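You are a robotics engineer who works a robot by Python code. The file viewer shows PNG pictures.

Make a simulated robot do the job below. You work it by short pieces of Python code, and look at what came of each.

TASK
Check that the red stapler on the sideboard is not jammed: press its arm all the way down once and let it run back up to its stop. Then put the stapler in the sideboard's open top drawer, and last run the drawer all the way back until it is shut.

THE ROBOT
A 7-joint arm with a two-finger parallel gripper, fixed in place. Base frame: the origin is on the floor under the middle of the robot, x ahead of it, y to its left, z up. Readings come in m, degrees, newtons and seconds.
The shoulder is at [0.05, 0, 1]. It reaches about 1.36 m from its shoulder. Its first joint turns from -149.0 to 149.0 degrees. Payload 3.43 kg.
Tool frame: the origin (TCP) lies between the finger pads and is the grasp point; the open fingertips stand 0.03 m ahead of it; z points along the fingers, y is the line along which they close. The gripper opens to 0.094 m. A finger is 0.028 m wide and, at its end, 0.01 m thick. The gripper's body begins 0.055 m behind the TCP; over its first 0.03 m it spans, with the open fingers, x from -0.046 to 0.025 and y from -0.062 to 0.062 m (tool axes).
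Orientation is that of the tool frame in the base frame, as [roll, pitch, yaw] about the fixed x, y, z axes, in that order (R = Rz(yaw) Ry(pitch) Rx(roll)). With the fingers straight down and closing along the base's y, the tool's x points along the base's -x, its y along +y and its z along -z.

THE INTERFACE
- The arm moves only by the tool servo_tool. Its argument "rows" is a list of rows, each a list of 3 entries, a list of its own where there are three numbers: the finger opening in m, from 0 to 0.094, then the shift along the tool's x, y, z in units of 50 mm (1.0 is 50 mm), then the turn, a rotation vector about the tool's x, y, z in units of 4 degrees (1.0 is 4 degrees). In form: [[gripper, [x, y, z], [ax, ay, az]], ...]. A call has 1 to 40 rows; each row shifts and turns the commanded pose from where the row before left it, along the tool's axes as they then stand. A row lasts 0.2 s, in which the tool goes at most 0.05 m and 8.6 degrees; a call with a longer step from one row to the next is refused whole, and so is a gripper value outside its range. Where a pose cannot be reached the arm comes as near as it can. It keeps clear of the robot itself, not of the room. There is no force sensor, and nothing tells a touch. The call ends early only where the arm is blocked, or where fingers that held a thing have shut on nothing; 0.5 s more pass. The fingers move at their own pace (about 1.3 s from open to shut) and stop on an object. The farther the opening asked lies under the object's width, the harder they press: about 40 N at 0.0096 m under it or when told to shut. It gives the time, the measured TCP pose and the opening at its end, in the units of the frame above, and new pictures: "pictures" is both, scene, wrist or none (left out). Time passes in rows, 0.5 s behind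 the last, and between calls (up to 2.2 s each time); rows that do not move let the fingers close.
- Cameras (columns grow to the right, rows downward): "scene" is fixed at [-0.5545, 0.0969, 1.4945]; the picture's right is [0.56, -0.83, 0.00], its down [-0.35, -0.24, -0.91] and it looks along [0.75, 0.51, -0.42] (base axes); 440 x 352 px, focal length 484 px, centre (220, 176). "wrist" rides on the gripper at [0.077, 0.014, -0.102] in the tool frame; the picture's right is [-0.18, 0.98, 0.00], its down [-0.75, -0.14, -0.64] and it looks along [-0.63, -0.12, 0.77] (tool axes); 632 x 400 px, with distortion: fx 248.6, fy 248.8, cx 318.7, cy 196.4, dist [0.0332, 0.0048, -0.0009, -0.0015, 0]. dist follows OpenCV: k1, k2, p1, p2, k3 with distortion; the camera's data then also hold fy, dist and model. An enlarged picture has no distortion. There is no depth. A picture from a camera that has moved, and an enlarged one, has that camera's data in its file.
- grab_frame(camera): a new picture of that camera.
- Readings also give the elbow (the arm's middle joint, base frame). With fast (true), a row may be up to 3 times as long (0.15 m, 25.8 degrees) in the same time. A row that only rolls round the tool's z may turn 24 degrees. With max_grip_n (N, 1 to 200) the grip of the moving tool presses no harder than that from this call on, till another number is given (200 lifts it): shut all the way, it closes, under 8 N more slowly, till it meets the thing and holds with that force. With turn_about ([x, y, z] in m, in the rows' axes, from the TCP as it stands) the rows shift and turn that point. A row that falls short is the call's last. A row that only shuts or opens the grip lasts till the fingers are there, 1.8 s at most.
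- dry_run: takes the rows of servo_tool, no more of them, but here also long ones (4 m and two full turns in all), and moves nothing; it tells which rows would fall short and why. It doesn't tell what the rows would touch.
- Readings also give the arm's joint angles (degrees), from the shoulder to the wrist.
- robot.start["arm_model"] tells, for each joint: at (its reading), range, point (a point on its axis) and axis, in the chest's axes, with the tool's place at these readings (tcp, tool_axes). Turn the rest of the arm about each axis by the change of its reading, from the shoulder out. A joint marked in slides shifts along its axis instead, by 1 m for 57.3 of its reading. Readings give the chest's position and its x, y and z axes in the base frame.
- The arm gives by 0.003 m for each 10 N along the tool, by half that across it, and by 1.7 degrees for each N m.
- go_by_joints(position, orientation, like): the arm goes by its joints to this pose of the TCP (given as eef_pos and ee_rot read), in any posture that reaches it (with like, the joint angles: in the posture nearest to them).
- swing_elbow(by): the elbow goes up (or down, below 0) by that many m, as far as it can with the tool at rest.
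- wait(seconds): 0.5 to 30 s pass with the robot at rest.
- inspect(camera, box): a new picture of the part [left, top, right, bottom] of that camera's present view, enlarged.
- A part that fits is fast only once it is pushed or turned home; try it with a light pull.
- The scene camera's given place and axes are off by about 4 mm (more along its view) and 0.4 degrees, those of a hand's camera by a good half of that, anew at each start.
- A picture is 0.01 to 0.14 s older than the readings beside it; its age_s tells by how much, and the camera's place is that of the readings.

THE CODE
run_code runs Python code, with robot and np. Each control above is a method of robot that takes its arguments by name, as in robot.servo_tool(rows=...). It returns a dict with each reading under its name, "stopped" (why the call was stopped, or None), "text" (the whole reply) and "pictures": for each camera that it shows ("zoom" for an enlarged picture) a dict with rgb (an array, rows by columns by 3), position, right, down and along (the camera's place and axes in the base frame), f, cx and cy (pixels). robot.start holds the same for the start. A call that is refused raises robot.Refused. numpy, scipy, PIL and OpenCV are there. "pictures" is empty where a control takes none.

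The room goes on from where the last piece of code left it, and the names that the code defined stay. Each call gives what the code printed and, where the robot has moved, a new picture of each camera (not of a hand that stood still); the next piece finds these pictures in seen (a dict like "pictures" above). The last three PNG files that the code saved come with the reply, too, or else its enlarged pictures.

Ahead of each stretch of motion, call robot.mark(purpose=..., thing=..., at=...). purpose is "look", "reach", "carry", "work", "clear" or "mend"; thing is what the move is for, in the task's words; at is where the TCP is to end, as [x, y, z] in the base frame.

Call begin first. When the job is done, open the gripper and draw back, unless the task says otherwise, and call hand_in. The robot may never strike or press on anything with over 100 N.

Request:
begin()

```text
The code runs in /workdir/runs/start0.
time: 0.0
eef_pos: [0.9475, 0.2551, 1.1379]
ee_rot: [-179.9, 0.0, -179.9]
width: 0.0939
joint angles: [-15.9, 109.9, 14.1, 14.1, 0.0, -109.9, 15.9]
elbow: [0.8573, 0.2276, 1.3032]
chest position: [0.0003, -0.0001, 0.9999]
chest axes: [[1.0, 0.0, 0.0], [0.0, 1.0, 0.0], [0.0, 0.0, 1.0]]
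at 0 s; pictures: scene, wrist
```

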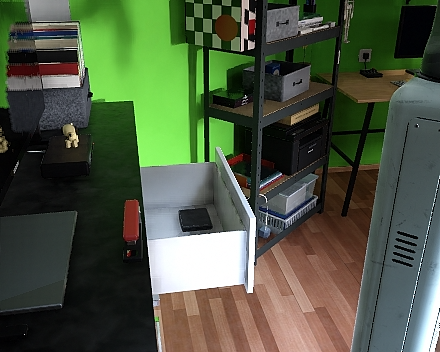

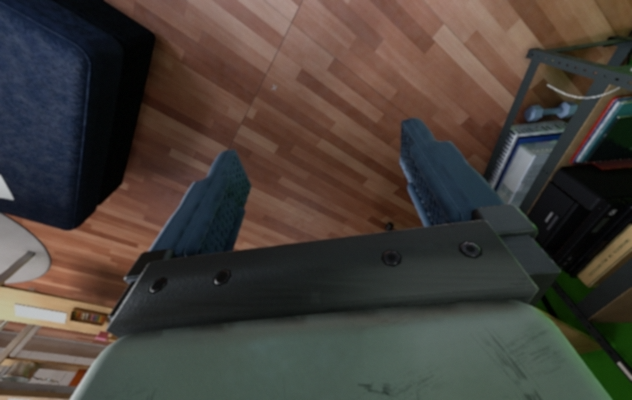

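```python
s=robot.start
for k,v in s.items():
    if k!='pictures': print(k,v)
for c,p in s['pictures'].items():
    print(c,{k:v for k,v in p.items() if k!='rgb'})
r=robot.inspect(camera='scene',box=[100,185,180,275])
print({k:v for k,v in r['pictures']['zoom'].items() if k!='rgb'}, r['pictures']['zoom']['rgb'].shape)
z1=r['pictures']['zoom']
r=robot.inspect(camera='scene',box=[110,130,290,310]); z2=r['pictures']['zoom']
```

```text
stopped None
text time: 0.0
eef_pos: [0.9475, 0.2551, 1.1379]
ee_rot: [-179.9, 0.0, -179.9]
width: 0.0939
joint angles: [-15.9, 109.9, 14.1, 14.1, 0.0, -109.9, 15.9]
elbow: [0.8573, 0.2276, 1.3032]
chest position: [0.0003, -0.0001, 0.9999]
chest axes: [[1.0, 0.0, 0.0], [0.0, 1.0, 0.0], [0.0, 0.0, 1.0]]
time 0.0
eef_pos [0.9475, 0.2551, 1.1379]
ee_rot [-179.9, 0.0, -179.9]
width 0.0939
joint angles [-15.9, 109.9, 14.1, 14.1, 0.0, -109.9, 15.9]
elbow [0.8573, 0.2276, 1.3032]
chest position [0.0003, -0.0001, 0.9999]
chest axes [[1.0, 0.0, 0.0], [0.0, 1.0, 0.0], [0.0, 0.0, 1.0]]
arm_model {'at': [-15.86, 109.87, 14.09, 14.09, 0.0, -109.86, 15.86], 'range': [[-147.0, 147.0], [38.0, 138.0], [0.0, 19.0], [0.0, 19.0], [-164.0, 164.0], [-115.0, 115.0], [-172.0, 172.0]], 'point': [[0.05, 0.0, -0.13], [0.05, 0.0, 0.0], [0.6163, 0.1609, 0.2127], [0.857, 0.2293, 0.3031], [0.857, 0.2293, 0.3031], [0.9474, 0.255, 0.3371], [0.9474, 0.255, 0.2721]], 'axis': [[0.0, 0.0, -1.0], [0.2734, -0.9619, 0.0], [0.9047, 0.2571, 0.3398], [0.9047, 0.2571, 0.3398], [0.9047, 0.2571, 0.3398], [0.2733, -0.9619, 0.0001], [0.0001, 0.0, -1.0]], 'slides': [False, False, True, True, False, False, False], 'tcp': [0.9475, 0.255, 0.1371], 'tool_axes': [[-1.0, -0.0001, -0.0001], [-0.0001, 1.0, 0.0], [0.0001, 0.0, -1.0]]}
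scene {'position': array([-0.5545,  0.0969,  1.4945]), 'right': array([ 0.5637, -0.826 ,  0.    ]), 'down': array([-0.3464, -0.2364, -0.9078]), 'along': array([ 0.7498,  0.5118, -0.4193]), 'f': 483.6, 'cx': 220.0, 'cy': 176.0, 'age_s': 0.015}
wrist {'position': array([0.8709, 0.269 , 1.2382]), 'right': array([ 0.1854,  0.9826, -0.    ]), 'down': array([ 0.7528, -0.142 ,  0.6428]), 'along': array([ 0.6317, -0.1192, -0.7661]), 'f': 248.6, 'cx': 318.7, 'cy': 196.4, 'fy': 248.8, 'dist': array([ 0.0332,  0.0048, -0.0009, -0.0015,  0.    ]), 'model': 'radial', 'age_s': 0.038}
{'position': array([-0.5545,  0.0969,  1.4945]), 'right': array([ 0.5637, -0.826 ,  0.    ]), 'down': array([-0.3464, -0.2364, -0.9078]), 'along': array([ 0.7498,  0.5118, -0.4193]), 'f': 1891.2, 'cx': 532.9, 'cy': -35.2, 'age_s': 0.015} (352, 440, 3)
at 0 s; pictures: 002_zoom.png, 003_zoom.png
```

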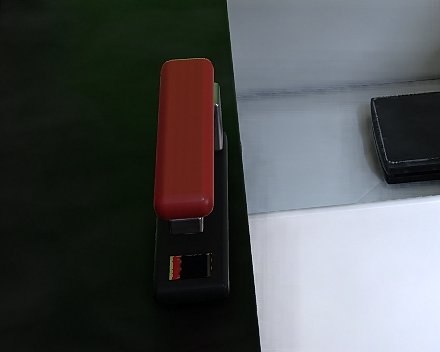

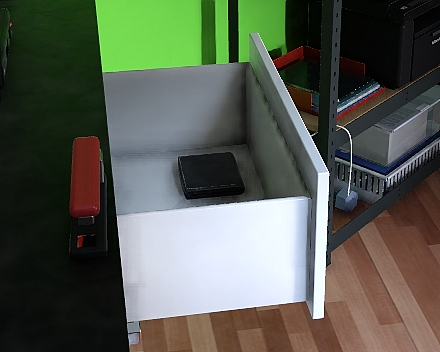

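```python
from PIL import Image
import cv2
def zoom(cam,box):
    return robot.inspect(camera=cam,box=box)['pictures']['zoom']
# mosaic of the scene at 4x
tiles=[]
rows=[]
for j in range(4):
    row=[]
    for i in range(4):
        z=zoom('scene',[i*110,j*88,(i+1)*110,(j+1)*88])
        row.append(z['rgb'])
        if i==0 and j==0: print(z['f'],z['cx'],z['cy'])
    rows.append(np.hstack(row))
M=np.vstack(rows)
Image.fromarray(M).save('mosaic.png')
g=(255*(M/255.)**0.55).astype(np.uint8)
Image.fromarray(g[500:1408,200:1200]).save('mosaic_b.png')
print(M.shape)
```

```text
1934.2 880.0 704.0
(1408, 1760, 3)
at 0 s; pictures: mosaic.png, mosaic_b.png
```

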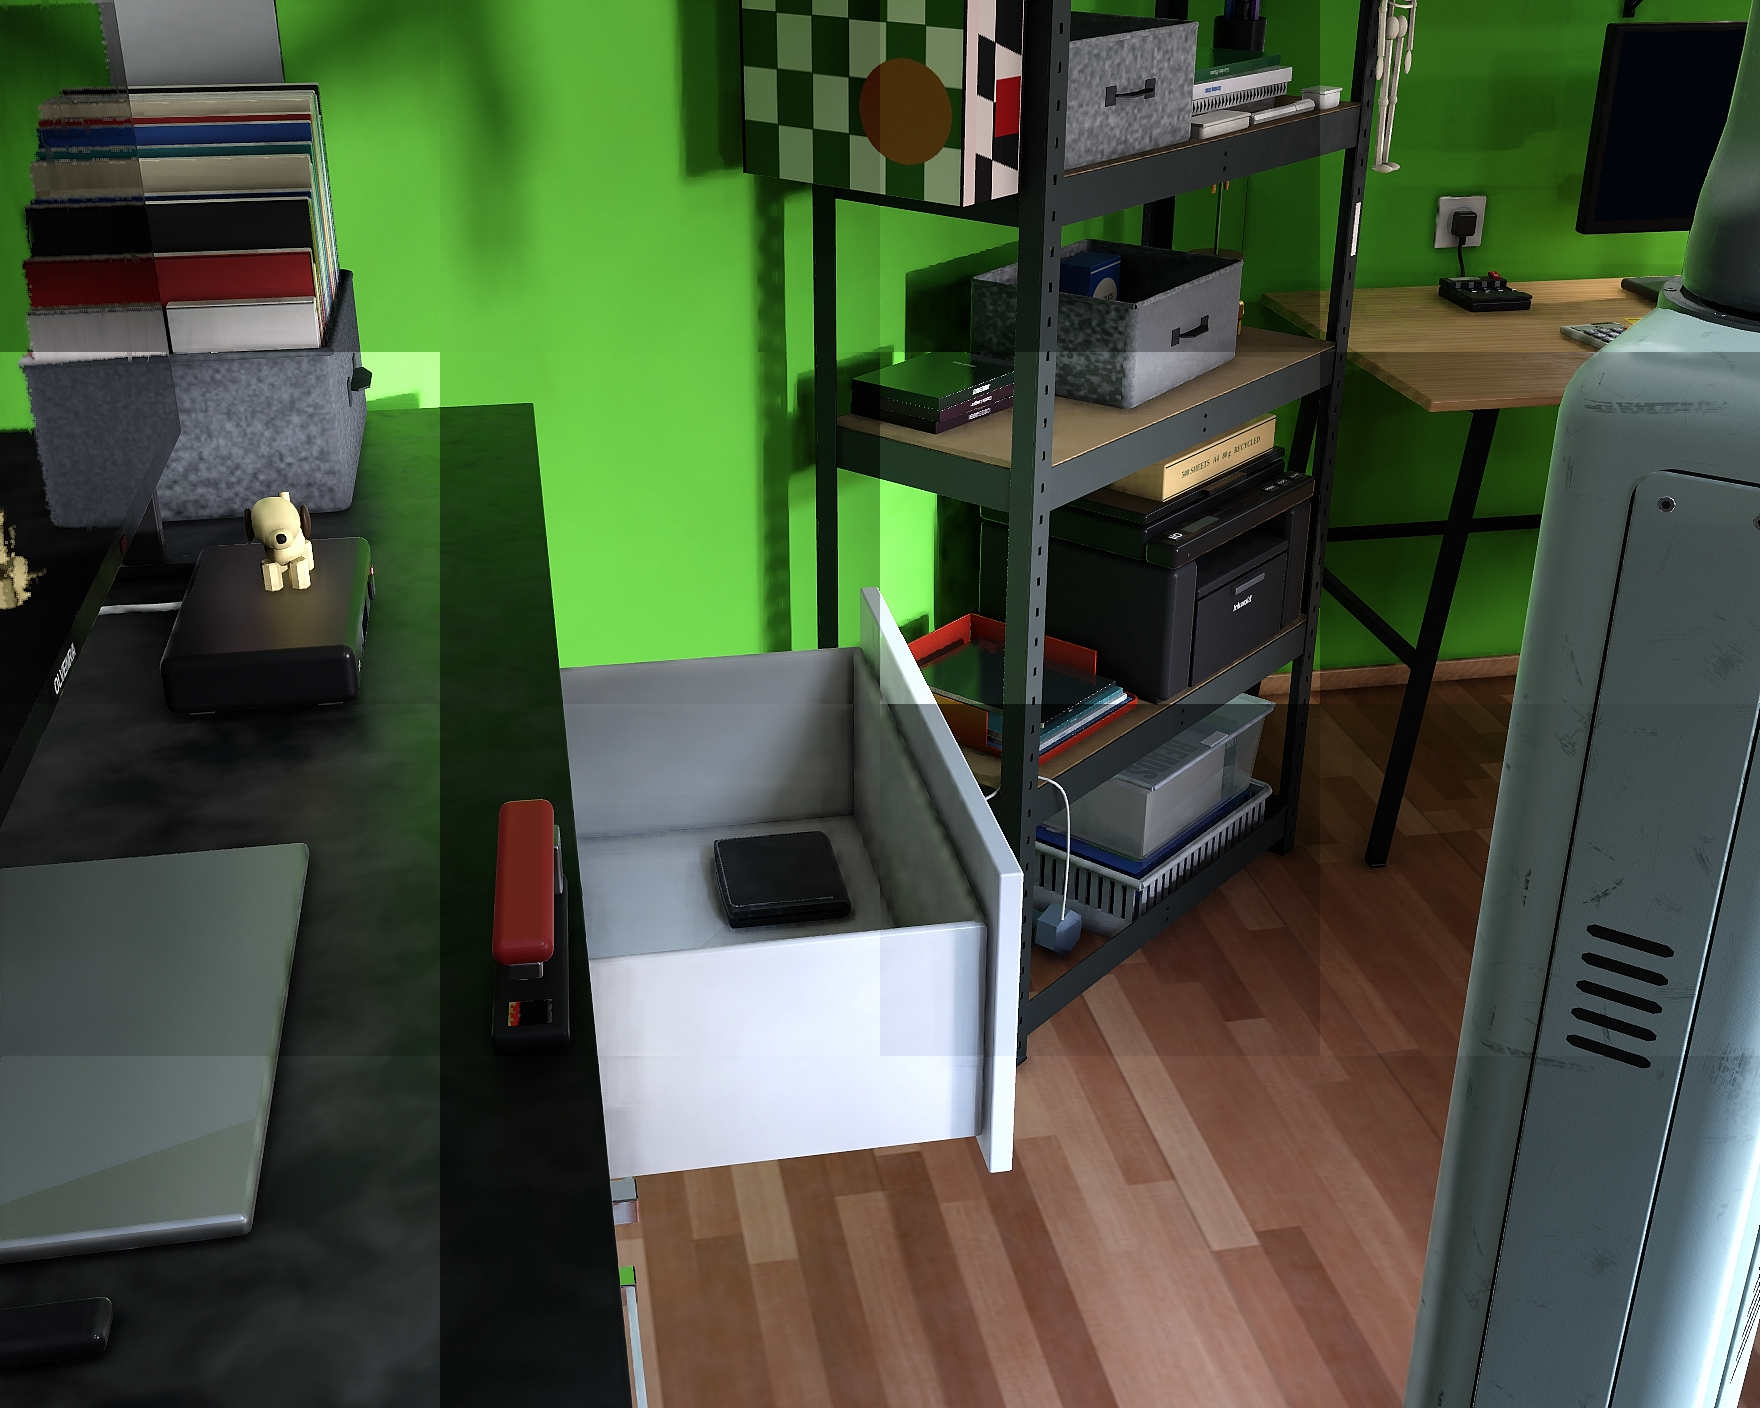

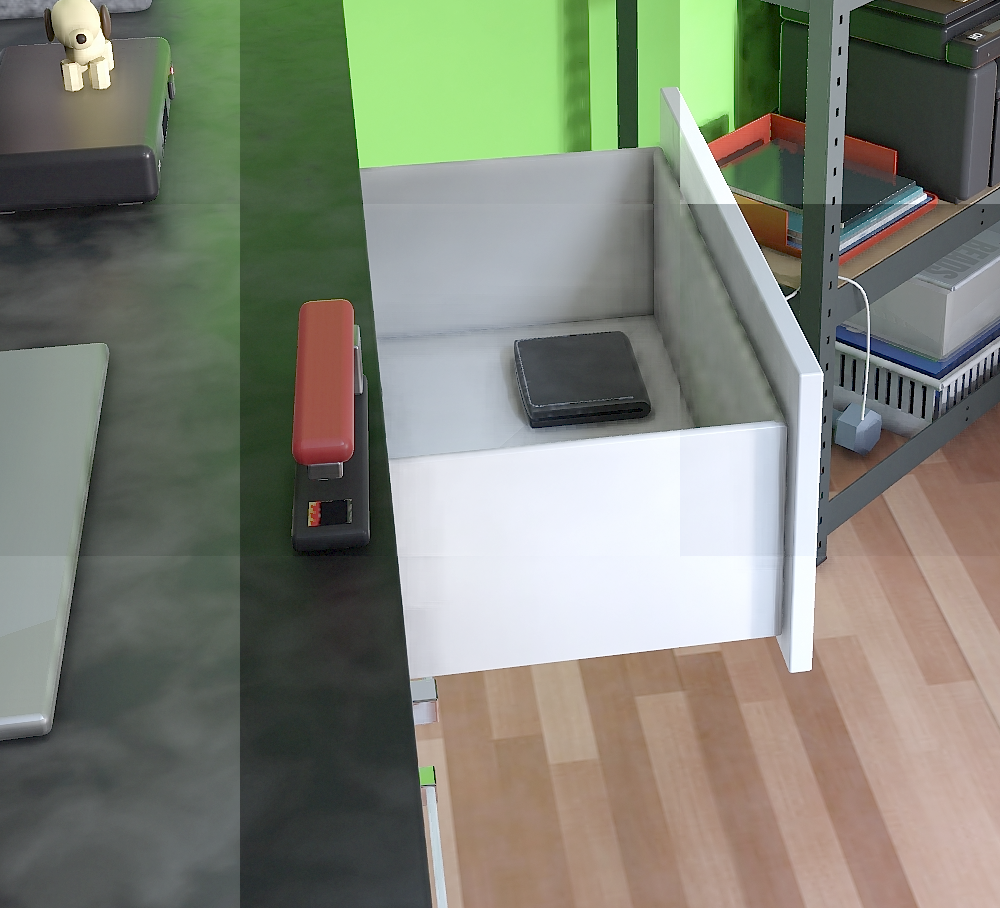

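```python
np.set_printoptions(precision=4,suppress=True,linewidth=150)
SC=dict(robot.start['pictures']['scene']); 
MC=dict(SC); MC.update(f=1934.2,cx=880.,cy=704.)
def ray(c,u,v):
    if 'dist' in c and c['dist'] is not None:
        K=np.array([[c['f'],0,c['cx']],[0,c.get('fy',c['f']),c['cy']],[0,0,1]])
        x,y=cv2.undistortPoints(np.array([[[u,v]]],float),K,np.array(c['dist'])).ravel()
    else:
        x=(u-c['cx'])/c['f']; y=(v-c['cy'])/c['f']
    d=np.array(c['along'])+x*np.array(c['right'])+y*np.array(c['down'])
    return np.array(c['position']),d/np.linalg.norm(d)
def onz(c,u,v,z):
    o,d=ray(c,u,v); return o+d*(z-o[2])/d[2]
def proj(c,P):
    q=np.array(P)-c['position']; x=q@c['right']/(q@c['along']); y=q@c['down']/(q@c['along'])
    if 'dist' in c and c['dist'] is not None:
        k1,k2,p1,p2,k3=c['dist']; r2=x*x+y*y; k=1+k1*r2+k2*r2*r2
        x,y=x*k+2*p1*x*y+p2*(r2+2*x*x), y*k+p1*(r2+2*y*y)+2*p2*x*y
    return np.array([c['cx']+c['f']*x,c['cy']+c.get('fy',c['f'])*y])
for h in [0.7,0.8,0.9,1.0]:
    a=onz(MC,533,404,h); b=onz(MC,632,1408,h)
    print(h,a,b,np.degrees(np.arctan2(*(a-b)[[1,0]])))
    sl=onz(MC,493,1052,h); sr=onz(MC,570,1048,h)
    print(' stapler front',sl,sr,np.linalg.norm(sl-sr),' back',onz(MC,566,880,h+0.012))
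    print(' laptop',onz(MC,307,843,h+.015),onz(MC,250,1218,h+.015))
    print(' drawer front top', onz(MC,862,588,h-0.03),onz(MC,879,588,h-.03),onz(MC,1001,875,h-0.03),onz(MC,1022,874,h-.03))
    print(' side', onz(MC,589,961,h-.07),onz(MC,984,923,h-.07), onz(MC,561,669,h-.07),onz(MC,858,648,h-.07))
print(onz(MC,1022,1062,0),onz(MC,1285,855,0))
```

```text
0.7 [1.4493 2.0843 0.7   ] [0.0299 0.6603 0.7   ] 45.092029932726724
 stapler front [0.2292 0.9622 0.7   ] [0.2634 0.9207 0.7   ] 0.05379984045921182  back [0.4227 1.0704 0.712 ]
 laptop [0.343  1.2866 0.715 ] [0.005  0.9442 0.715 ]
 drawer front top [1.175  1.3029 0.67  ] [1.1862 1.2865 0.67  ] [0.6907 0.8218 0.67  ] [0.7023 0.8079 0.67  ]
 side [0.4366 1.0651 0.63  ] [0.6723 0.8265 0.63  ] [0.8684 1.4966 0.63  ] [1.1028 1.2584 0.63  ]
0.8 [1.1971 1.8342 0.8   ] [-0.0437  0.5894  0.8   ] 45.09202993272674
 stapler front [0.1305 0.8533 0.8   ] [0.1604 0.817  0.8   ] 0.047028306103112025  back [0.2978 0.9459 0.812 ]
 laptop [0.2279 1.134  0.815 ] [-0.0668  0.8355  0.815 ]
 drawer front top [0.9652 1.1566 0.77  ] [0.9751 1.1422 0.77  ] [0.5397 0.7339 0.77  ] [0.5498 0.7217 0.77  ]
 side [0.3219 0.9531 0.73  ] [0.5304 0.7421 0.73  ] [0.7038 1.3347 0.73  ] [0.9111 1.124  0.73  ]
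0.9 [0.9449 1.584  0.9   ] [-0.1172  0.5185  0.9   ] 45.092029932726724
 stapler front [0.0319 0.7444 0.9   ] [0.0575 0.7133 0.9   ] 0.04025677174701254  back [0.1729 0.8215 0.912 ]
 laptop [0.1128 0.9813 0.915 ] [-0.1385  0.7268  0.915 ]
 drawer front top [0.7555 1.0103 0.87  ] [0.7639 0.9979 0.87  ] [0.3886 0.646  0.87  ] [0.3974 0.6354 0.87  ]
 side [0.2073 0.8411 0.83  ] [0.3885 0.6577 0.83  ] [0.5392 1.1728 0.83  ] [0.7194 0.9897 0.83  ]
1.0 [0.6927 1.3339 1.    ] [-0.1908  0.4476  1.    ] 45.092029932726724
 stapler front [-0.0667  0.6355  1.    ] [-0.0454  0.6096  1.    ] 0.033485237390912866  back [0.048  0.6971 1.012 ]
 laptop [-0.0024  0.8287  1.015 ] [-0.2103  0.6181  1.015 ]
 drawer front top [0.5457 0.8641 0.97  ] [0.5528 0.8536 0.97  ] [0.2376 0.5581 0.97  ] [0.245  0.5492 0.97  ]
 side [0.0926 0.7291 0.93  ] [0.2466 0.5733 0.93  ] [0.3746 1.0109 0.93  ] [0.5277 0.8553 0.93  ]
[1.2956 1.1336 0.    ] [2.009  1.0737 0.    ]
at 0 s; pictures: none, as the robot has not moved
```

```python
from scipy.spatial.transform import Rotation as Rot, Slerp
U=np.array([np.cos(np.radians(45)),np.sin(np.radians(45)),0]); N=np.array([-U[1],U[0],0]); Z=np.array([0,0,1.])
def W(u,n,z): return u*U+n*N+z*Z
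def L(p): return np.array([p@U,p@N,p[2]])
def RP(r): return Rot.from_euler('xyz',r,degrees=True)
def down(az): return RP([180,0,180+az])
cmd={'p':np.array(robot.start['eef_pos']),'R':RP(robot.start['ee_rot']),'g':0.094}
def plan(wps,v=0.045,w=7.5,ease=True):
    """wps: list of (p,R,g); smooth speed over the polyline"""
    P=[cmd['p']]+[np.array(a[0],float) for a in wps]; Rs=[cmd['R']]+[a[1] for a in wps]; G=[a[2] for a in wps]
    T=[0]
    for i in range(len(wps)):
        T.append(T[-1]+max(np.linalg.norm(P[i+1]-P[i])/v,np.degrees((Rs[i].inv()*Rs[i+1]).magnitude())/w,1e-3))
    T=np.array(T); 
    if ease:
        n=int(np.ceil(T[-1]+1.2)); wt=np.ones(n)
        if n>=3: wt[0]=wt[-1]=0.4
    else:
        n=int(np.ceil(T[-1]-1e-6)); wt=np.ones(n)
    ts=np.minimum(np.cumsum(wt)/wt.sum()*T[-1],T[-1])
    sl=Slerp(T,Rot.concatenate(Rs)); P=np.array(P)
    rows=[];p0=P[0];R0=Rs[0]
    for t in ts:
        p=np.array([np.interp(t,T,P[:,k]) for k in range(3)]);R=sl(t)
        i=min(max(np.searchsorted(T,t)-1,0),len(G)-1)
        rows.append([float(G[i]),(R0.inv().apply(p-p0)/0.05).tolist(),(np.degrees((R0.inv()*R).as_rotvec())/4).tolist()])
        p0,R0=p,R
    return rows,(P[-1],Rs[-1],G[-1])
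log=[]
def go(wps,v=0.045,w=7.5,ease=True,**kw):
    rows,end=plan(wps,v,w,ease)
    r=robot.servo_tool(rows=rows,**kw)
    cmd['p'],cmd['R'],cmd['g']=end
    log.append(r)
    print(r['text']); print('stopped',r['stopped'],'| cmd',cmd['p'],'L',L(cmd['p']),'| meas-cmd (u,n,z)',L(np.array(r['eef_pos'])-cmd['p']))
    return r
def dry(wps,**kw):
    rows,end=plan(wps,**kw); print(len(rows),robot.dry_run(rows=rows)['text'])
dry([(W(0.69,0.05,1.14),down(45),0.094),(W(0.57,0.48,1.1),down(45),0.094)])
robot.mark(purpose='reach',thing='red stapler',at=W(0.57,0.48,1.05).tolist())
r=go([(W(0.69,0.05,1.14),down(45),0.094)])
```

```text
24 would fall short: row 5, 6, 7, 8, 9, 10, 11, 12, 13 (row 5: the arm would meet the robot's body; short by 0.02 m and 2.0 degrees; another posture of the arm reaches the last pose)
time: 1.5
eef_pos: [0.7886, 0.3398, 1.1368]
ee_rot: [179.8, 0.2, -165.7]
width: 0.0939
joint angles: [-24.7, 112.5, 10.9, 10.9, 0.2, -112.3, 10.5]
elbow: [0.7061, 0.3026, 1.2997]
out of reach, approached as far as the arm can: row 5 (row 5: the arm would meet the robot's body; short by 0.015 m and 1.0 degrees)
joints allow a turn about the tool's z of: [160.0, 0.0]
chest position: [0.0003, -0.0001, 0.9999]
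chest axes: [[1.0, 0.0001, 0.0], [-0.0001, 1.0, 0.0], [0.0, 0.0, 1.0]]
stopped None | cmd [0.4525 0.5233 1.14  ] L [0.69 0.05 1.14] | meas-cmd (u,n,z) [ 0.1079 -0.3673 -0.0032]
at 2 s; pictures: scene, wrist
```

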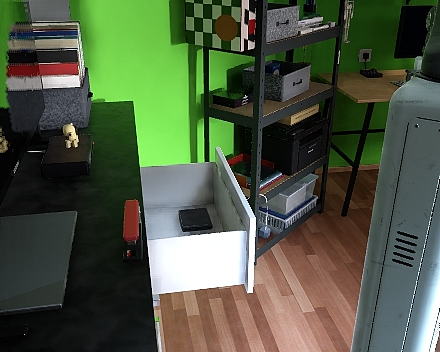

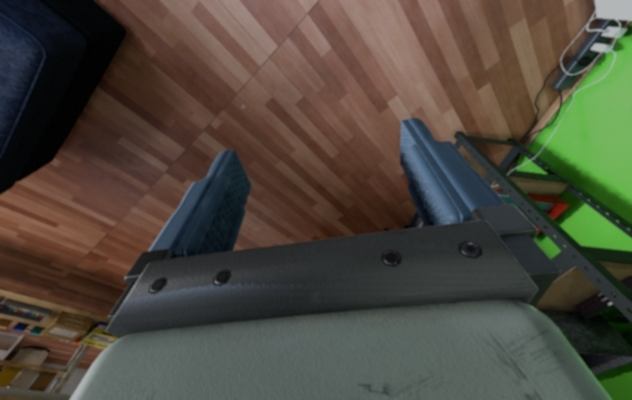

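```python
def sync(r):
    cmd['p']=np.array(r['eef_pos']); cmd['R']=RP(r['ee_rot'])
sync(r)
def dry(wps,**kw):
    rows,end=plan(wps,**kw); t=robot.dry_run(rows=rows)['text']; print(len(rows),t); return 'would fall short' not in t
def go(wps,v=0.045,w=7.5,ease=True,**kw):
    rows,end=plan(wps,v,w,ease)
    t=robot.dry_run(rows=rows)['text']
    if 'would fall short:' in t: raise RuntimeError(t)
    r=robot.servo_tool(rows=rows,**kw)
    cmd['p'],cmd['R'],cmd['g']=end
    log.append(r)
    print(r['text'].split('chest')[0]); print('stopped',r['stopped'],'| cmd',cmd['p'],'L',L(cmd['p']),'| meas-cmd (u,n,z)',L(np.array(r['eef_pos'])-cmd['p']))
    return r
dry([(W(0.80,0.03,1.09),down(45),0.094)])
dry([(W(0.80,0.03,1.09),down(45),0.094),(W(0.72,0.3,1.07),down(45),0.094),(W(0.57,0.48,1.05),down(45),0.094)])
```

```text
9 would fall short: row 1, 2 (row 1: the arm would meet the robot's body; short by 0.014 m and 1.0 degrees; another posture of the arm reaches the last pose)
21 would fall short: row 1, 2 (row 1: the arm would meet the robot's body; short by 0.014 m and 1.0 degrees; another posture of the arm reaches the last pose)
at 2 s; pictures: scene, wrist
```

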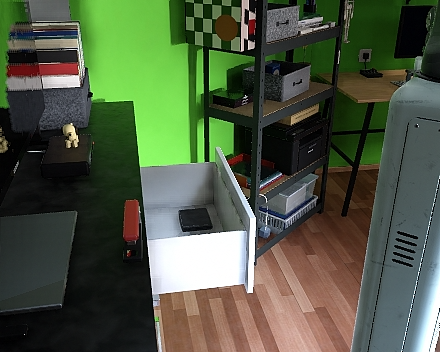

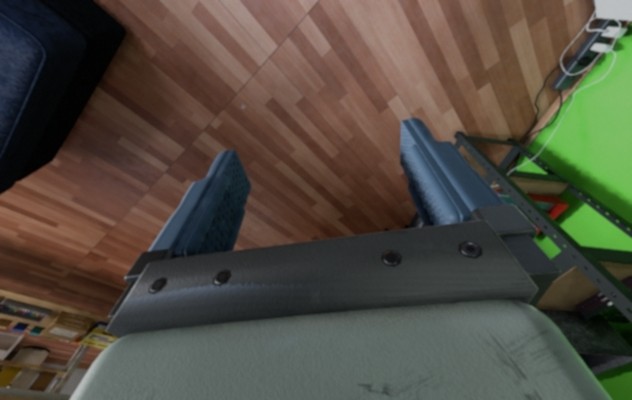

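```python
print(robot.dry_run(rows=[[0.094,[0,0,0],[0,0,0]]])['text'])
for d in [[0,0,0.1],[0,0,0.2],[0,0,0.4],[0,0,-0.2],[-0.5,0,0],[0.2,0,0]]:
    print(d,robot.dry_run(rows=[[0.094,d,[0,0,0]]])['text'])
save=dict(cmd)
cmd.update(p=np.array(robot.start['eef_pos']),R=RP(robot.start['ee_rot']))
rows,_=plan([(W(0.69,0.05,1.14),down(45),0.094)])
p,R=cmd['p'].copy(),cmd['R']
for a in rows[:5]:
    p=p+R.apply(np.array(a[1])*0.05); R=R*Rot.from_rotvec(np.radians(np.array(a[2])*4))
print(p,R.as_euler('xyz',degrees=True), save['p'])
p5,R5=p,R
cmd.update(save)
```

```text
every row is in reach
[0, 0, 0.1] every row is in reach
[0, 0, 0.2] every row is in reach
[0, 0, 0.4] every row is in reach
[0, 0, -0.2] would fall short: row 1 (row 1: the arm would meet the robot's body; short by 0.011 m and 0.0 degrees; no clear posture reaches the last pose from here; it does with the tool turned by [13.0, -8.0, 0.0] degrees about the base axes)
[-0.5, 0, 0] every row is in reach
[0.2, 0, 0] would fall short: row 1 (row 1: the arm would meet the robot's body; short by 0.009 m and 0.0 degrees; no clear posture reaches the last pose from here; it does with the tool turned by [13.0, -8.0, 0.0] degrees about the base axes)
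[0.7774 0.3473 1.1386] [-179.934    -0.0089 -164.4656] [0.7886 0.3398 1.1368]
at 2 s; pictures: scene, wrist
```

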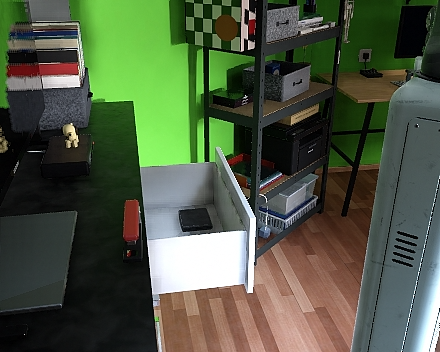

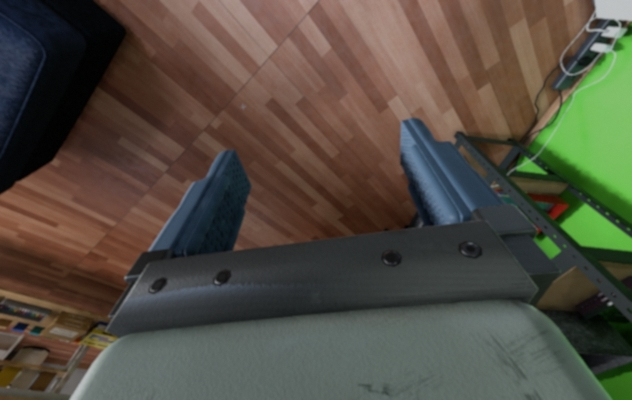

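```python
r=go([(W(0.825,-0.17,1.105),down(30),0.094),(W(0.80,0.05,1.085),down(45),0.094)])
```

```text
time: 4.0
eef_pos: [0.5316, 0.6016, 1.0861]
ee_rot: [-179.8, 0.1, -135.1]
width: 0.0939
joint angles: [-51.4, 110.4, 9.2, 9.2, -0.3, -110.5, 6.4]
elbow: [0.4739, 0.5297, 1.253]
joints allow a turn about the tool's z of: [160.0, -170.0]

stopped None | cmd [0.5303 0.601  1.085 ] L [0.8   0.05  1.085] | meas-cmd (u,n,z) [ 0.0013 -0.0005  0.0011]
at 4 s; pictures: scene, wrist
```

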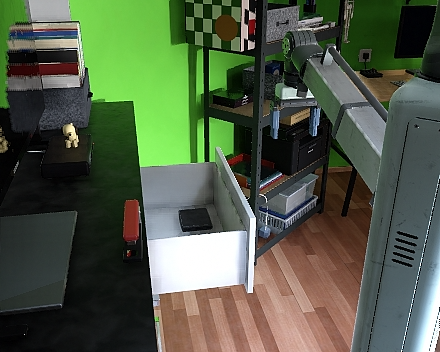

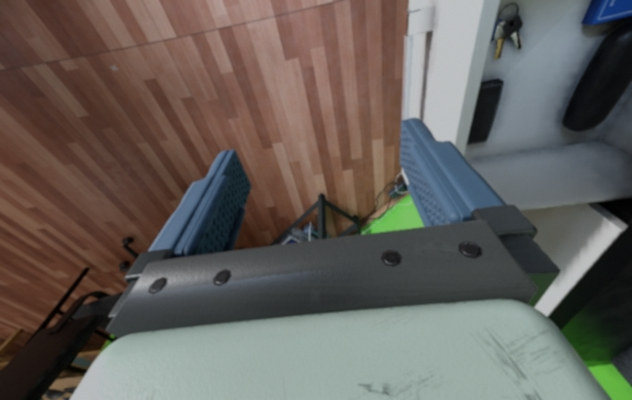

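```python
w1=seen['wrist']
w1a=zoom('wrist',[380,0,632,160]); w1b=zoom('wrist',[420,120,632,330])
s1=zoom('scene',[250,20,400,190])
for z in (w1a,w1b): print({k:v for k,v in z.items() if k!='rgb'},z['rgb'].shape)
```

```text
{'position': array([0.4668, 0.5594, 1.1885]), 'right': array([-0.5646,  0.8254, -0.005 ]), 'down': array([0.6315, 0.4358, 0.6412]), 'along': array([ 0.5315,  0.359 , -0.7673]), 'f': 625.4, 'cx': -133.9, 'cy': 481.6, 'age_s': 0.029} (396, 632, 3)
{'position': array([0.4668, 0.5594, 1.1885]), 'right': array([-0.5646,  0.8254, -0.005 ]), 'down': array([0.6315, 0.4358, 0.6412]), 'along': array([ 0.5315,  0.359 , -0.7673]), 'f': 474.3, 'cx': 22.0, 'cy': 144.2, 'age_s': 0.029} (396, 632, 3)
at 4 s; pictures: 037_zoom.png, 038_zoom.png, 039_zoom.png
```

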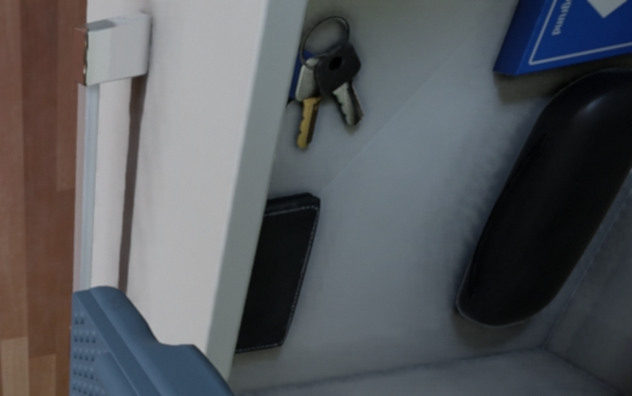

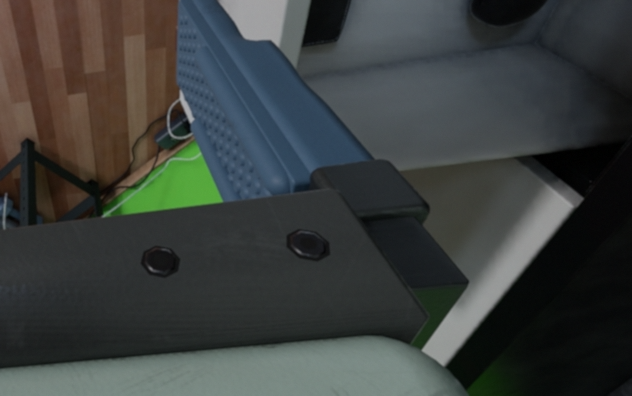

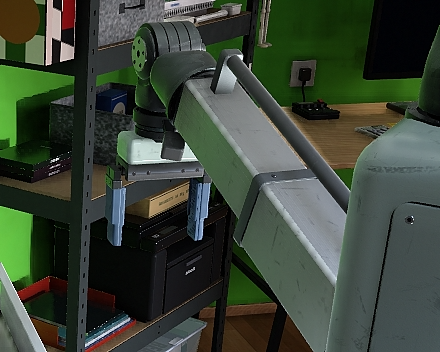

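```python
def tri(*obs):
    A=np.zeros((3,3));b=np.zeros(3);rs=[]
    for c,u,v in obs:
        o,d=ray(c,u,v);M_=np.eye(3)-np.outer(d,d);A+=M_;b+=M_@o;rs.append((o,M_))
    P=np.linalg.solve(A,b); return P,[round(float(np.linalg.norm(M_@(P-o))),4) for o,M_ in rs]
def online(c,u,v,c2,a,b):
    o,d=ray(c,u,v); o2,d1=ray(c2,*a); _,d2=ray(c2,*b); n=np.cross(d1,d2)
    return o+d*((o2-o)@n)/(d@n)
for ob in [((MC,725,906),(w1a,320,203)),((MC,714,839),(w1a,283,347))]:
    P,e=tri(*ob);print(L(P),e)
for uv in [(267,0),(210,350)]: print('outer',L(online(w1a,*uv,MC,(879,588),(1022,874))))
for uv in [(305,0),(229,375)]: print('inner',L(online(w1a,*uv,MC,(862,588),(1001,875))))
for uv in [(410,170),(520,157)]: print('far side top',L(online(w1b,*uv,MC,(561,669),(858,648))))
for uv in [(580,205),(445,365),(632,175),(470,385)]: print('sideboard edge',L(online(w1b,*uv,MC,(533,404),(632,1408))))
Image.fromarray((255*(w1b['rgb']/255.)**0.45).astype(np.uint8)).resize((1264,792),Image.BICUBIC).save('a.png')
```

```text
[0.9048 0.3396 0.7574] [0.0073, 0.0073]
[1.01   0.338  0.7577] [0.0054, 0.0054]
outer [0.7604 0.1935 0.9252]
outer [0.8902 0.1942 0.9283]
inner [0.7627 0.206  0.9249]
inner [0.9069 0.2062 0.9263]
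far side top [1.047  0.3293 0.9004]
far side top [1.0472 0.4109 0.9006]
sideboard edge [1.0837 0.4513 0.9262]
sideboard edge [1.3667 0.4517 0.9236]
sideboard edge [1.0377 0.4515 0.9391]
sideboard edge [1.3494 0.4523 0.9539]
at 4 s; pictures: a.png
```

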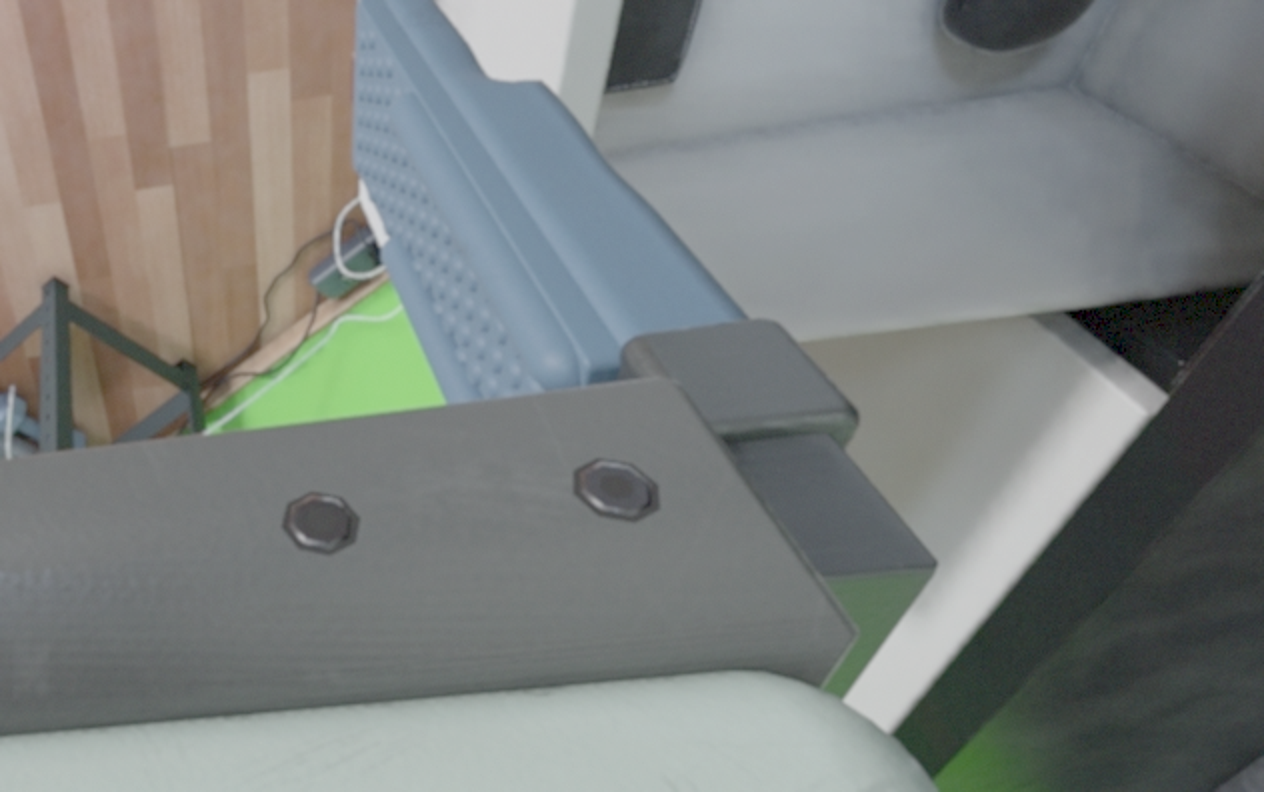

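```python
h=0.955
print('stapler front',L(onz(MC,493,1052,h)),L(onz(MC,570,1048,h)),'back',L(onz(MC,566,880,h+.012)))
print('front top',[L(onz(MC,*a,0.926)) for a in [(862,588),(879,588),(1001,875),(1022,874)]])
print('side',[L(onz(MC,*a,0.9)) for a in [(589,961),(984,923),(561,669),(858,648)]])
for z in (1.0,1.01,1.02,1.03): print(z,L(onz(MC,523,945,z)),L(onz(MC,527,801,z)))
r=go([(W(0.65,0.31,1.075),down(45),0.094)])
```

```text
stapler front [0.4682 0.4998 0.955 ] [0.4647 0.4634 0.955 ] back [0.6062 0.4588 0.967 ]
front top [array([1.1076, 0.2054, 0.926 ]), array([1.1051, 0.1919, 0.926 ]), array([0.637, 0.207, 0.926]), array([0.6358, 0.1945, 0.926 ])]
side [array([0.6291, 0.4495, 0.9   ]), array([0.6278, 0.2188, 0.9   ]), array([1.049 , 0.4493, 0.9   ]), array([1.0471, 0.2195, 0.9   ])]
1.0 [0.4891 0.4818 1.    ] [0.6395 0.4765 1.    ]
1.01 [0.4727 0.4813 1.01  ] [0.62   0.4762 1.01  ]
1.02 [0.4562 0.4809 1.02  ] [0.6005 0.4759 1.02  ]
1.03 [0.4398 0.4805 1.03  ] [0.5811 0.4755 1.03  ]
time: 6.2
eef_pos: [0.242, 0.6784, 1.0767]
ee_rot: [-179.8, 0.1, -135.1]
width: 0.0939
joint angles: [-74.3, 111.4, 7.4, 7.4, -0.3, -111.5, 29.3]
elbow: [0.2156, 0.5908, 1.2397]
joints allow a turn about the tool's z of: [140.0, -30.0]

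stopped None | cmd [0.2404 0.6788 1.075 ] L [0.65  0.31  1.075] | meas-cmd (u,n,z) [ 0.0008 -0.0014  0.0017]
at 6 s; pictures: scene, wrist
```

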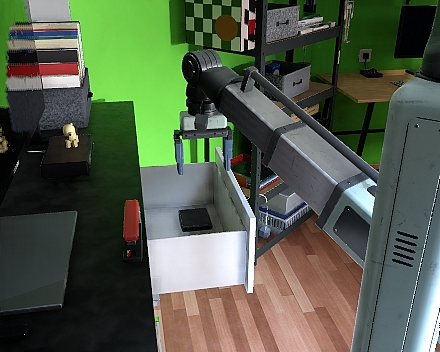

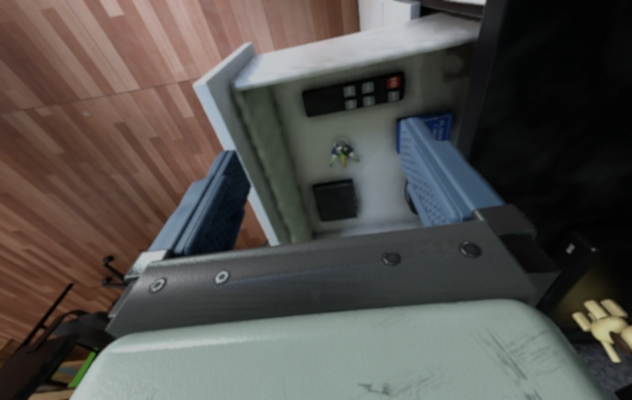

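```python
w2=seen['wrist']; r2=r
def big(z,name,k=2,g=0.7):
    im=Image.fromarray((255*(z['rgb']/255.)**g).astype(np.uint8)); im=im.resize((im.width*k,im.height*k),Image.BICUBIC); im.save(name)
    c={a:b for a,b in z.items() if a!='rgb'}; c['f']=z['f']*k; c['cx']=z['cx']*k; c['cy']=z['cy']*k
    if 'fy' in c: c['fy']=z['fy']*k
    c['rgb']=np.array(im); return c
w2a=big(zoom('wrist',[180,0,520,250]),'a.png',3)
s2=big(zoom('scene',[165,35,285,185]),'b.png',3)
s2b=big(zoom('scene',[170,40,400,280]),'c.png',3)
```

```text
at 6 s; pictures: a.png, b.png, c.png
```

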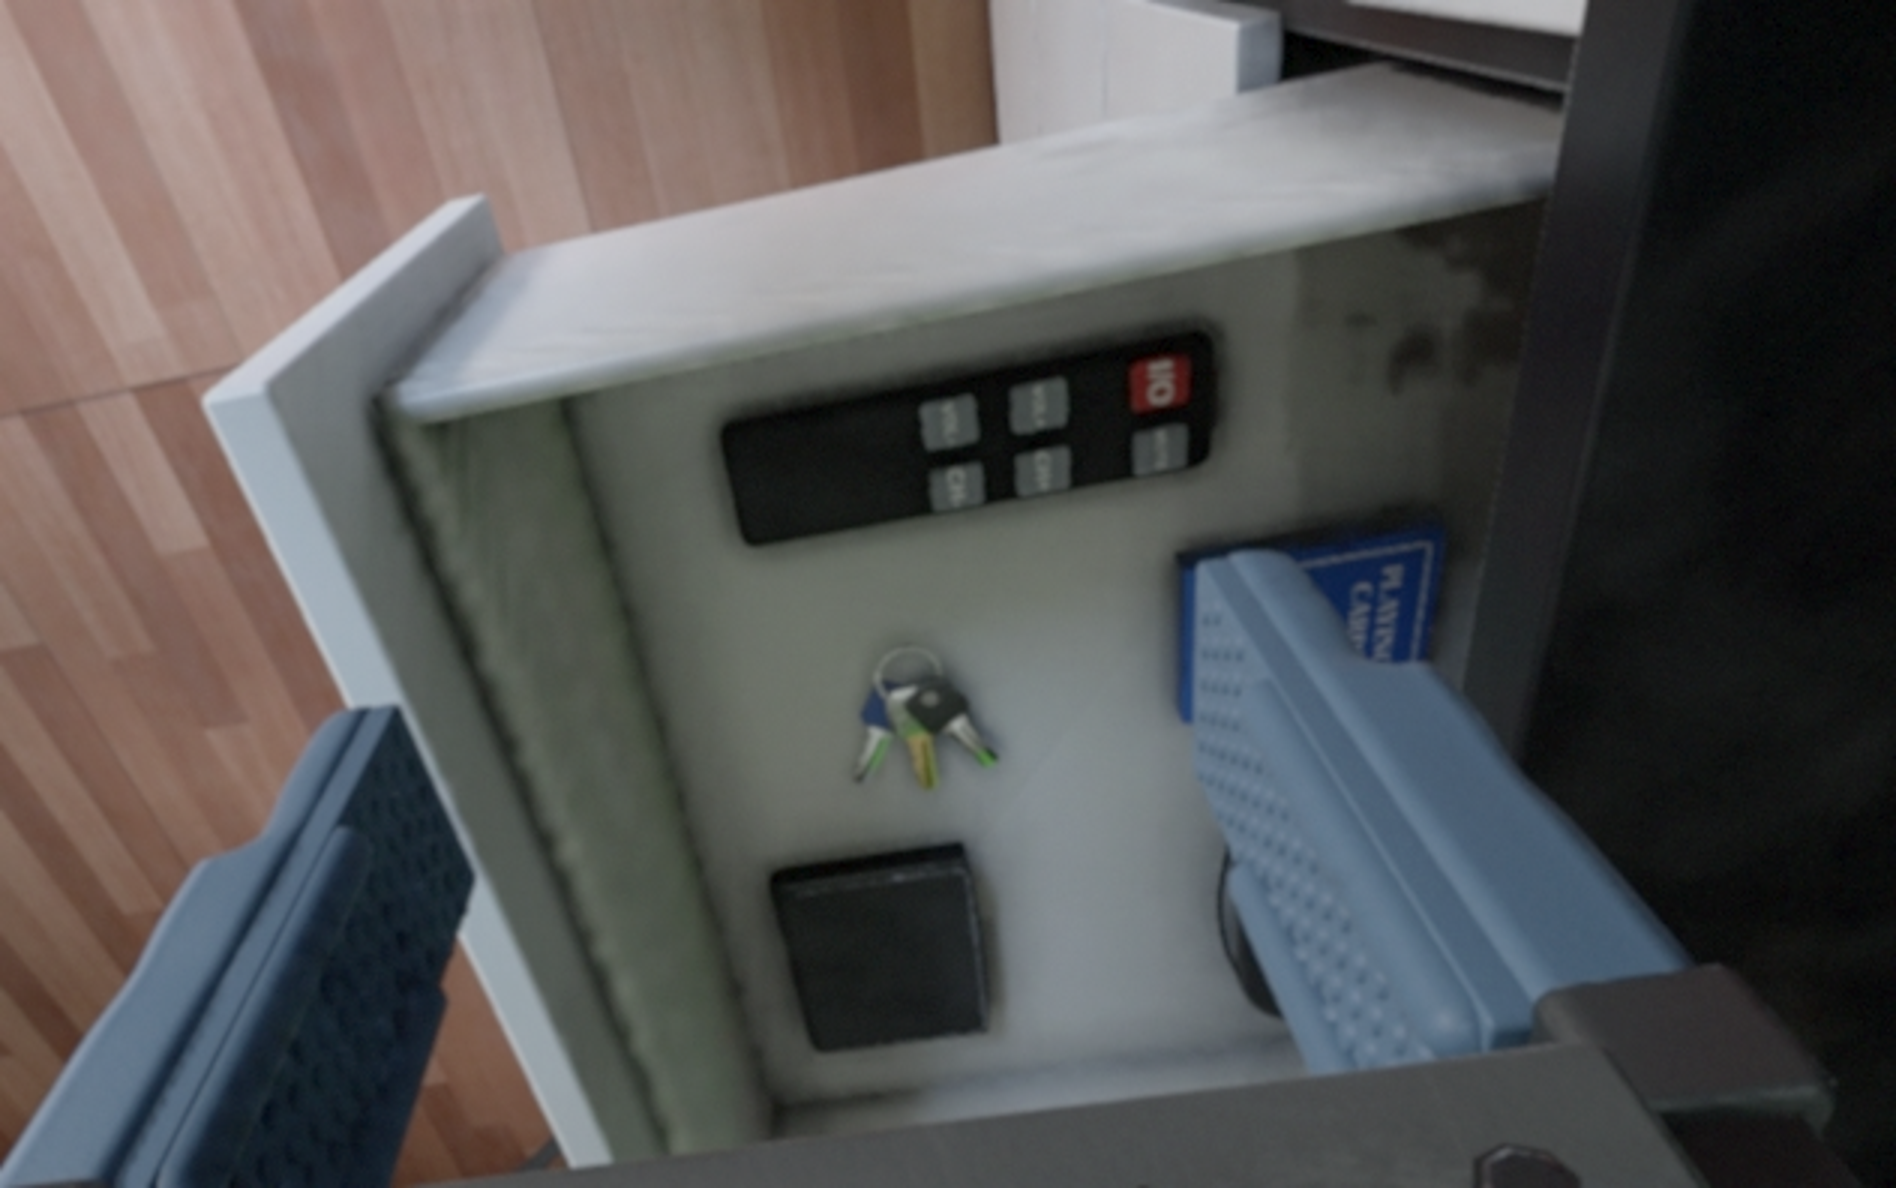

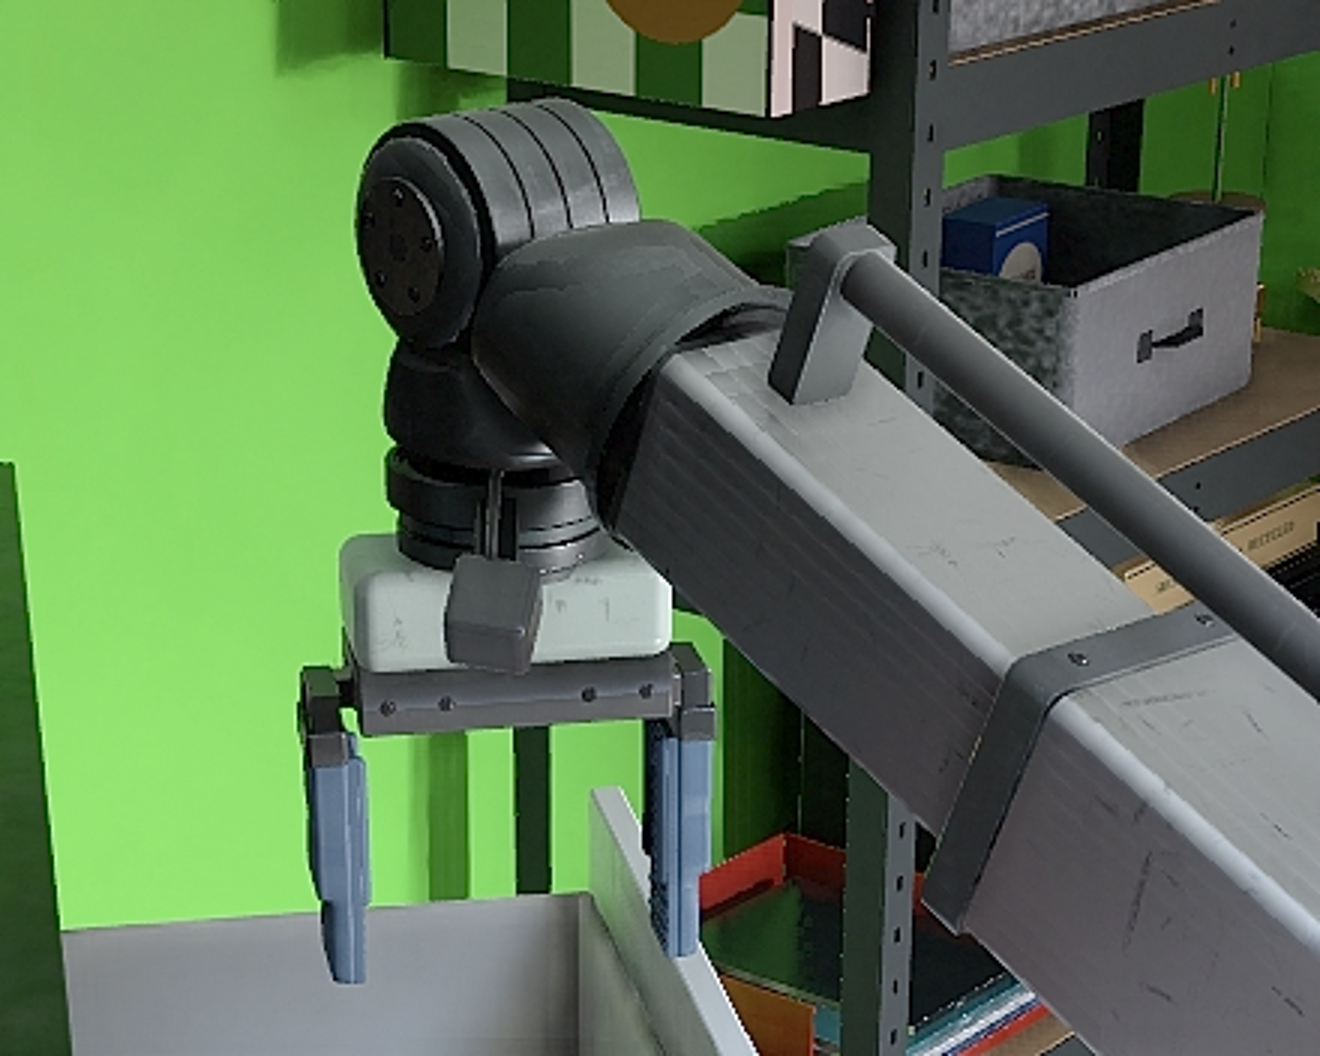

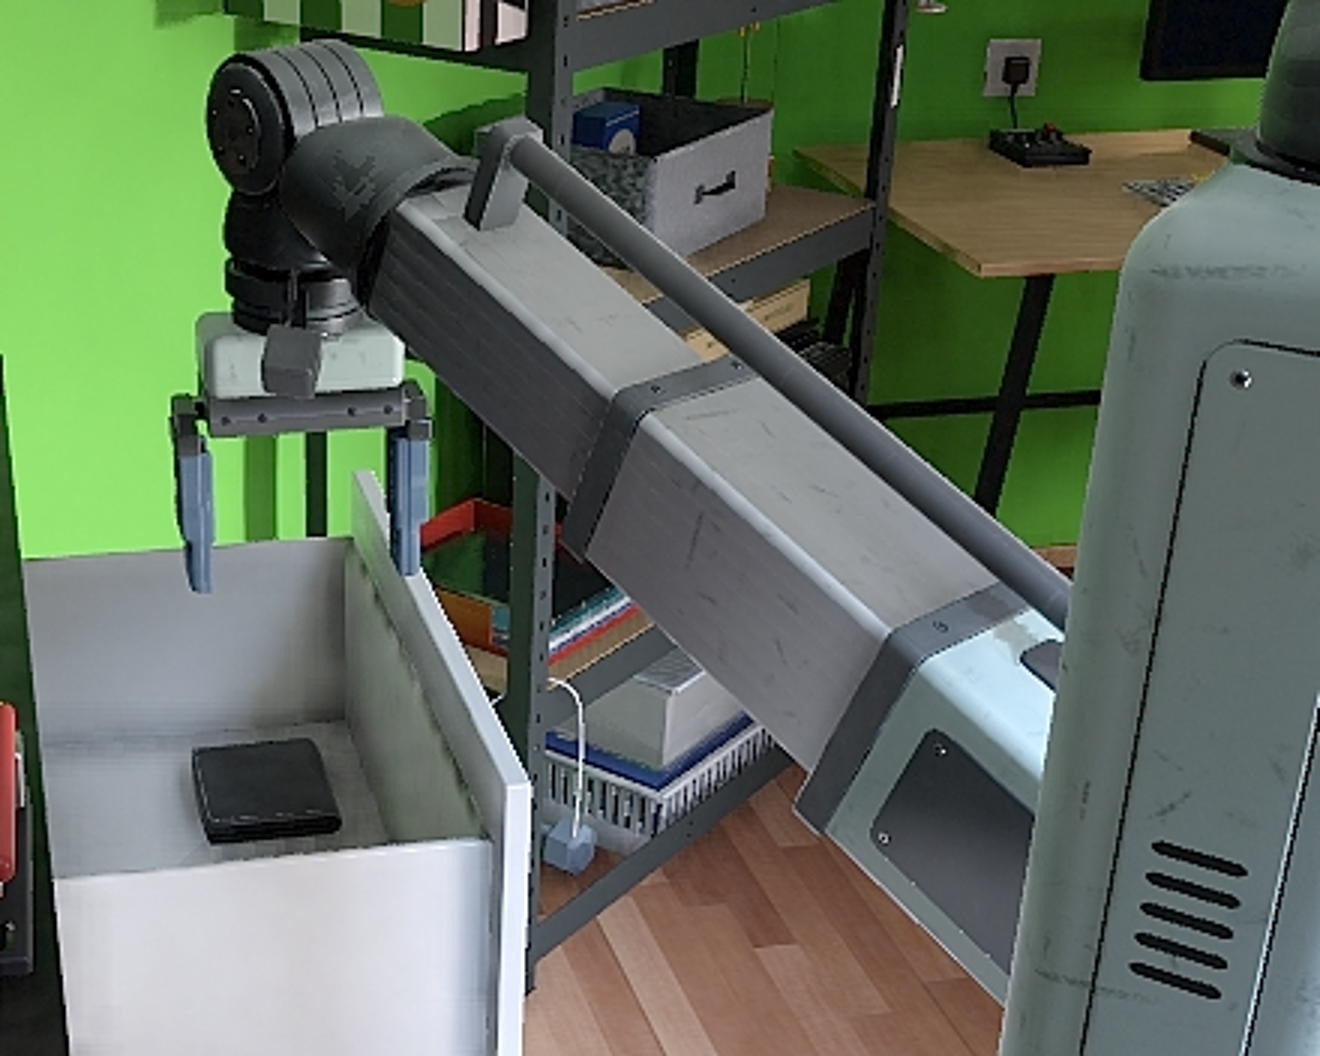

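```python
pts={
'wallet NL':[(MC,725,906),(w1a,320,203),(w2a,968,862)],
'wallet FL':[(MC,714,839),(w1a,283,347),(w2a,988,1031)],
'wallet FR':[(MC,824,832),(w2a,815,1052)],
'gold key':[(w1a,301,149),(w2a,927,788)],
'silver key':[(w1a,354,126),(w2a,992,765)],
'keyhole':[(w1a,335,63),(w2a,930,697)],
'cards':[(w1a,515,76),(w2a,1192,722)],
'front near top out':[(MC,1022,874),(w2a,203,402)],
'front near top in':[(MC,1001,875),(w2a,268,393)],
'front near bot out':[(MC,1011,1170),(w2a,452,201)],
'front near bot in':[(MC,990,1172),(w2a,484,194)],
'side top':[(MC,984,926),(w2a,392,392)],
}
for k,ob in pts.items():
    P,e=tri(*ob);print(k,L(P),e)
    if len(ob)==3: P,e=tri(*ob[1:]);print('   wrist only',L(P),e)
# fingertips in scene as calibration check
p=np.array(r2['eef_pos']);R=RP(r2['ee_rot'])
for sy in (1,-1): print('tip',proj(s2,p+R.apply([0.01,sy*0.052,0.03])))
wr=p+R.apply([0,0,-0.2]); S=np.array([0.05,0,1.]); a=(wr-S)/np.linalg.norm(wr-S); side=np.cross(Z,a);side/=np.linalg.norm(side); up=np.cross(a,side)
print('wrist',proj(s2,wr),np.linalg.norm(wr-S))
# lower-left and upper-left tube edges, assuming square section
def tube(u,v,sg):
    o,d=ray(s2b,u,v); n=np.cross(a,side+sg*up); P=o+d*((S-o)@n)/(d@n); return round((P-S)@a,3),round((P-S)@side,4)
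for uv in [(372,312),(570,500),(585,562),(800,770),(820,838),(1000,1003)]: print('low',tube(*uv,-1))
for uv in [(405,210),(608,392),(645,420),(885,638),(925,665)]: print('up',tube(*uv,1))
```

```text
wallet NL [0.9012 0.3375 0.7576] [0.01, 0.0049, 0.0058]
   wrist only [0.9015 0.335  0.7509] [0.0012, 0.0012]
wallet FL [1.0067 0.3363 0.7574] [0.0079, 0.0032, 0.0053]
   wrist only [1.0074 0.3346 0.7522] [0.0016, 0.0016]
wallet FR [0.9805 0.255  0.776 ] [0.0037, 0.0037]
gold key [0.8689 0.322  0.7374] [0.0016, 0.0016]
silver key [0.8607 0.3505 0.7395] [0.0013, 0.0013]
keyhole [0.8225 0.3284 0.741 ] [0.0012, 0.0012]
cards [0.8482 0.4311 0.7483] [0.0003, 0.0003]
front near top out [0.6219 0.1972 0.9349] [0.0014, 0.0014]
front near top in [0.6228 0.2098 0.9348] [0.001, 0.001]
front near bot out [0.6214 0.1973 0.7222] [0.0017, 0.0017]
front near bot in [0.6214 0.2096 0.7228] [0.0028, 0.0028]
side top [0.6364 0.2165 0.8926] [0.0001, 0.0001]
tip [367.5778 997.2345]
tip [693.1942 970.9202]
wrist [514.5498 248.6429] 0.7574336190054733
low (np.float64(0.66), np.float64(0.0274))
low (np.float64(0.524), np.float64(0.0276))
low (np.float64(0.499), np.float64(0.0375))
low (np.float64(0.374), np.float64(0.0377))
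low (np.float64(0.35), np.float64(0.0469))
low (np.float64(0.263), np.float64(0.0449))
up (np.float64(0.659), np.float64(0.0264))
up (np.float64(0.527), np.float64(0.0254))
up (np.float64(0.5), np.float64(0.0341))
up (np.float64(0.373), np.float64(0.028))
up (np.float64(0.35), np.float64(0.0414))
at 6 s; pictures: none, as the robot has not moved
```

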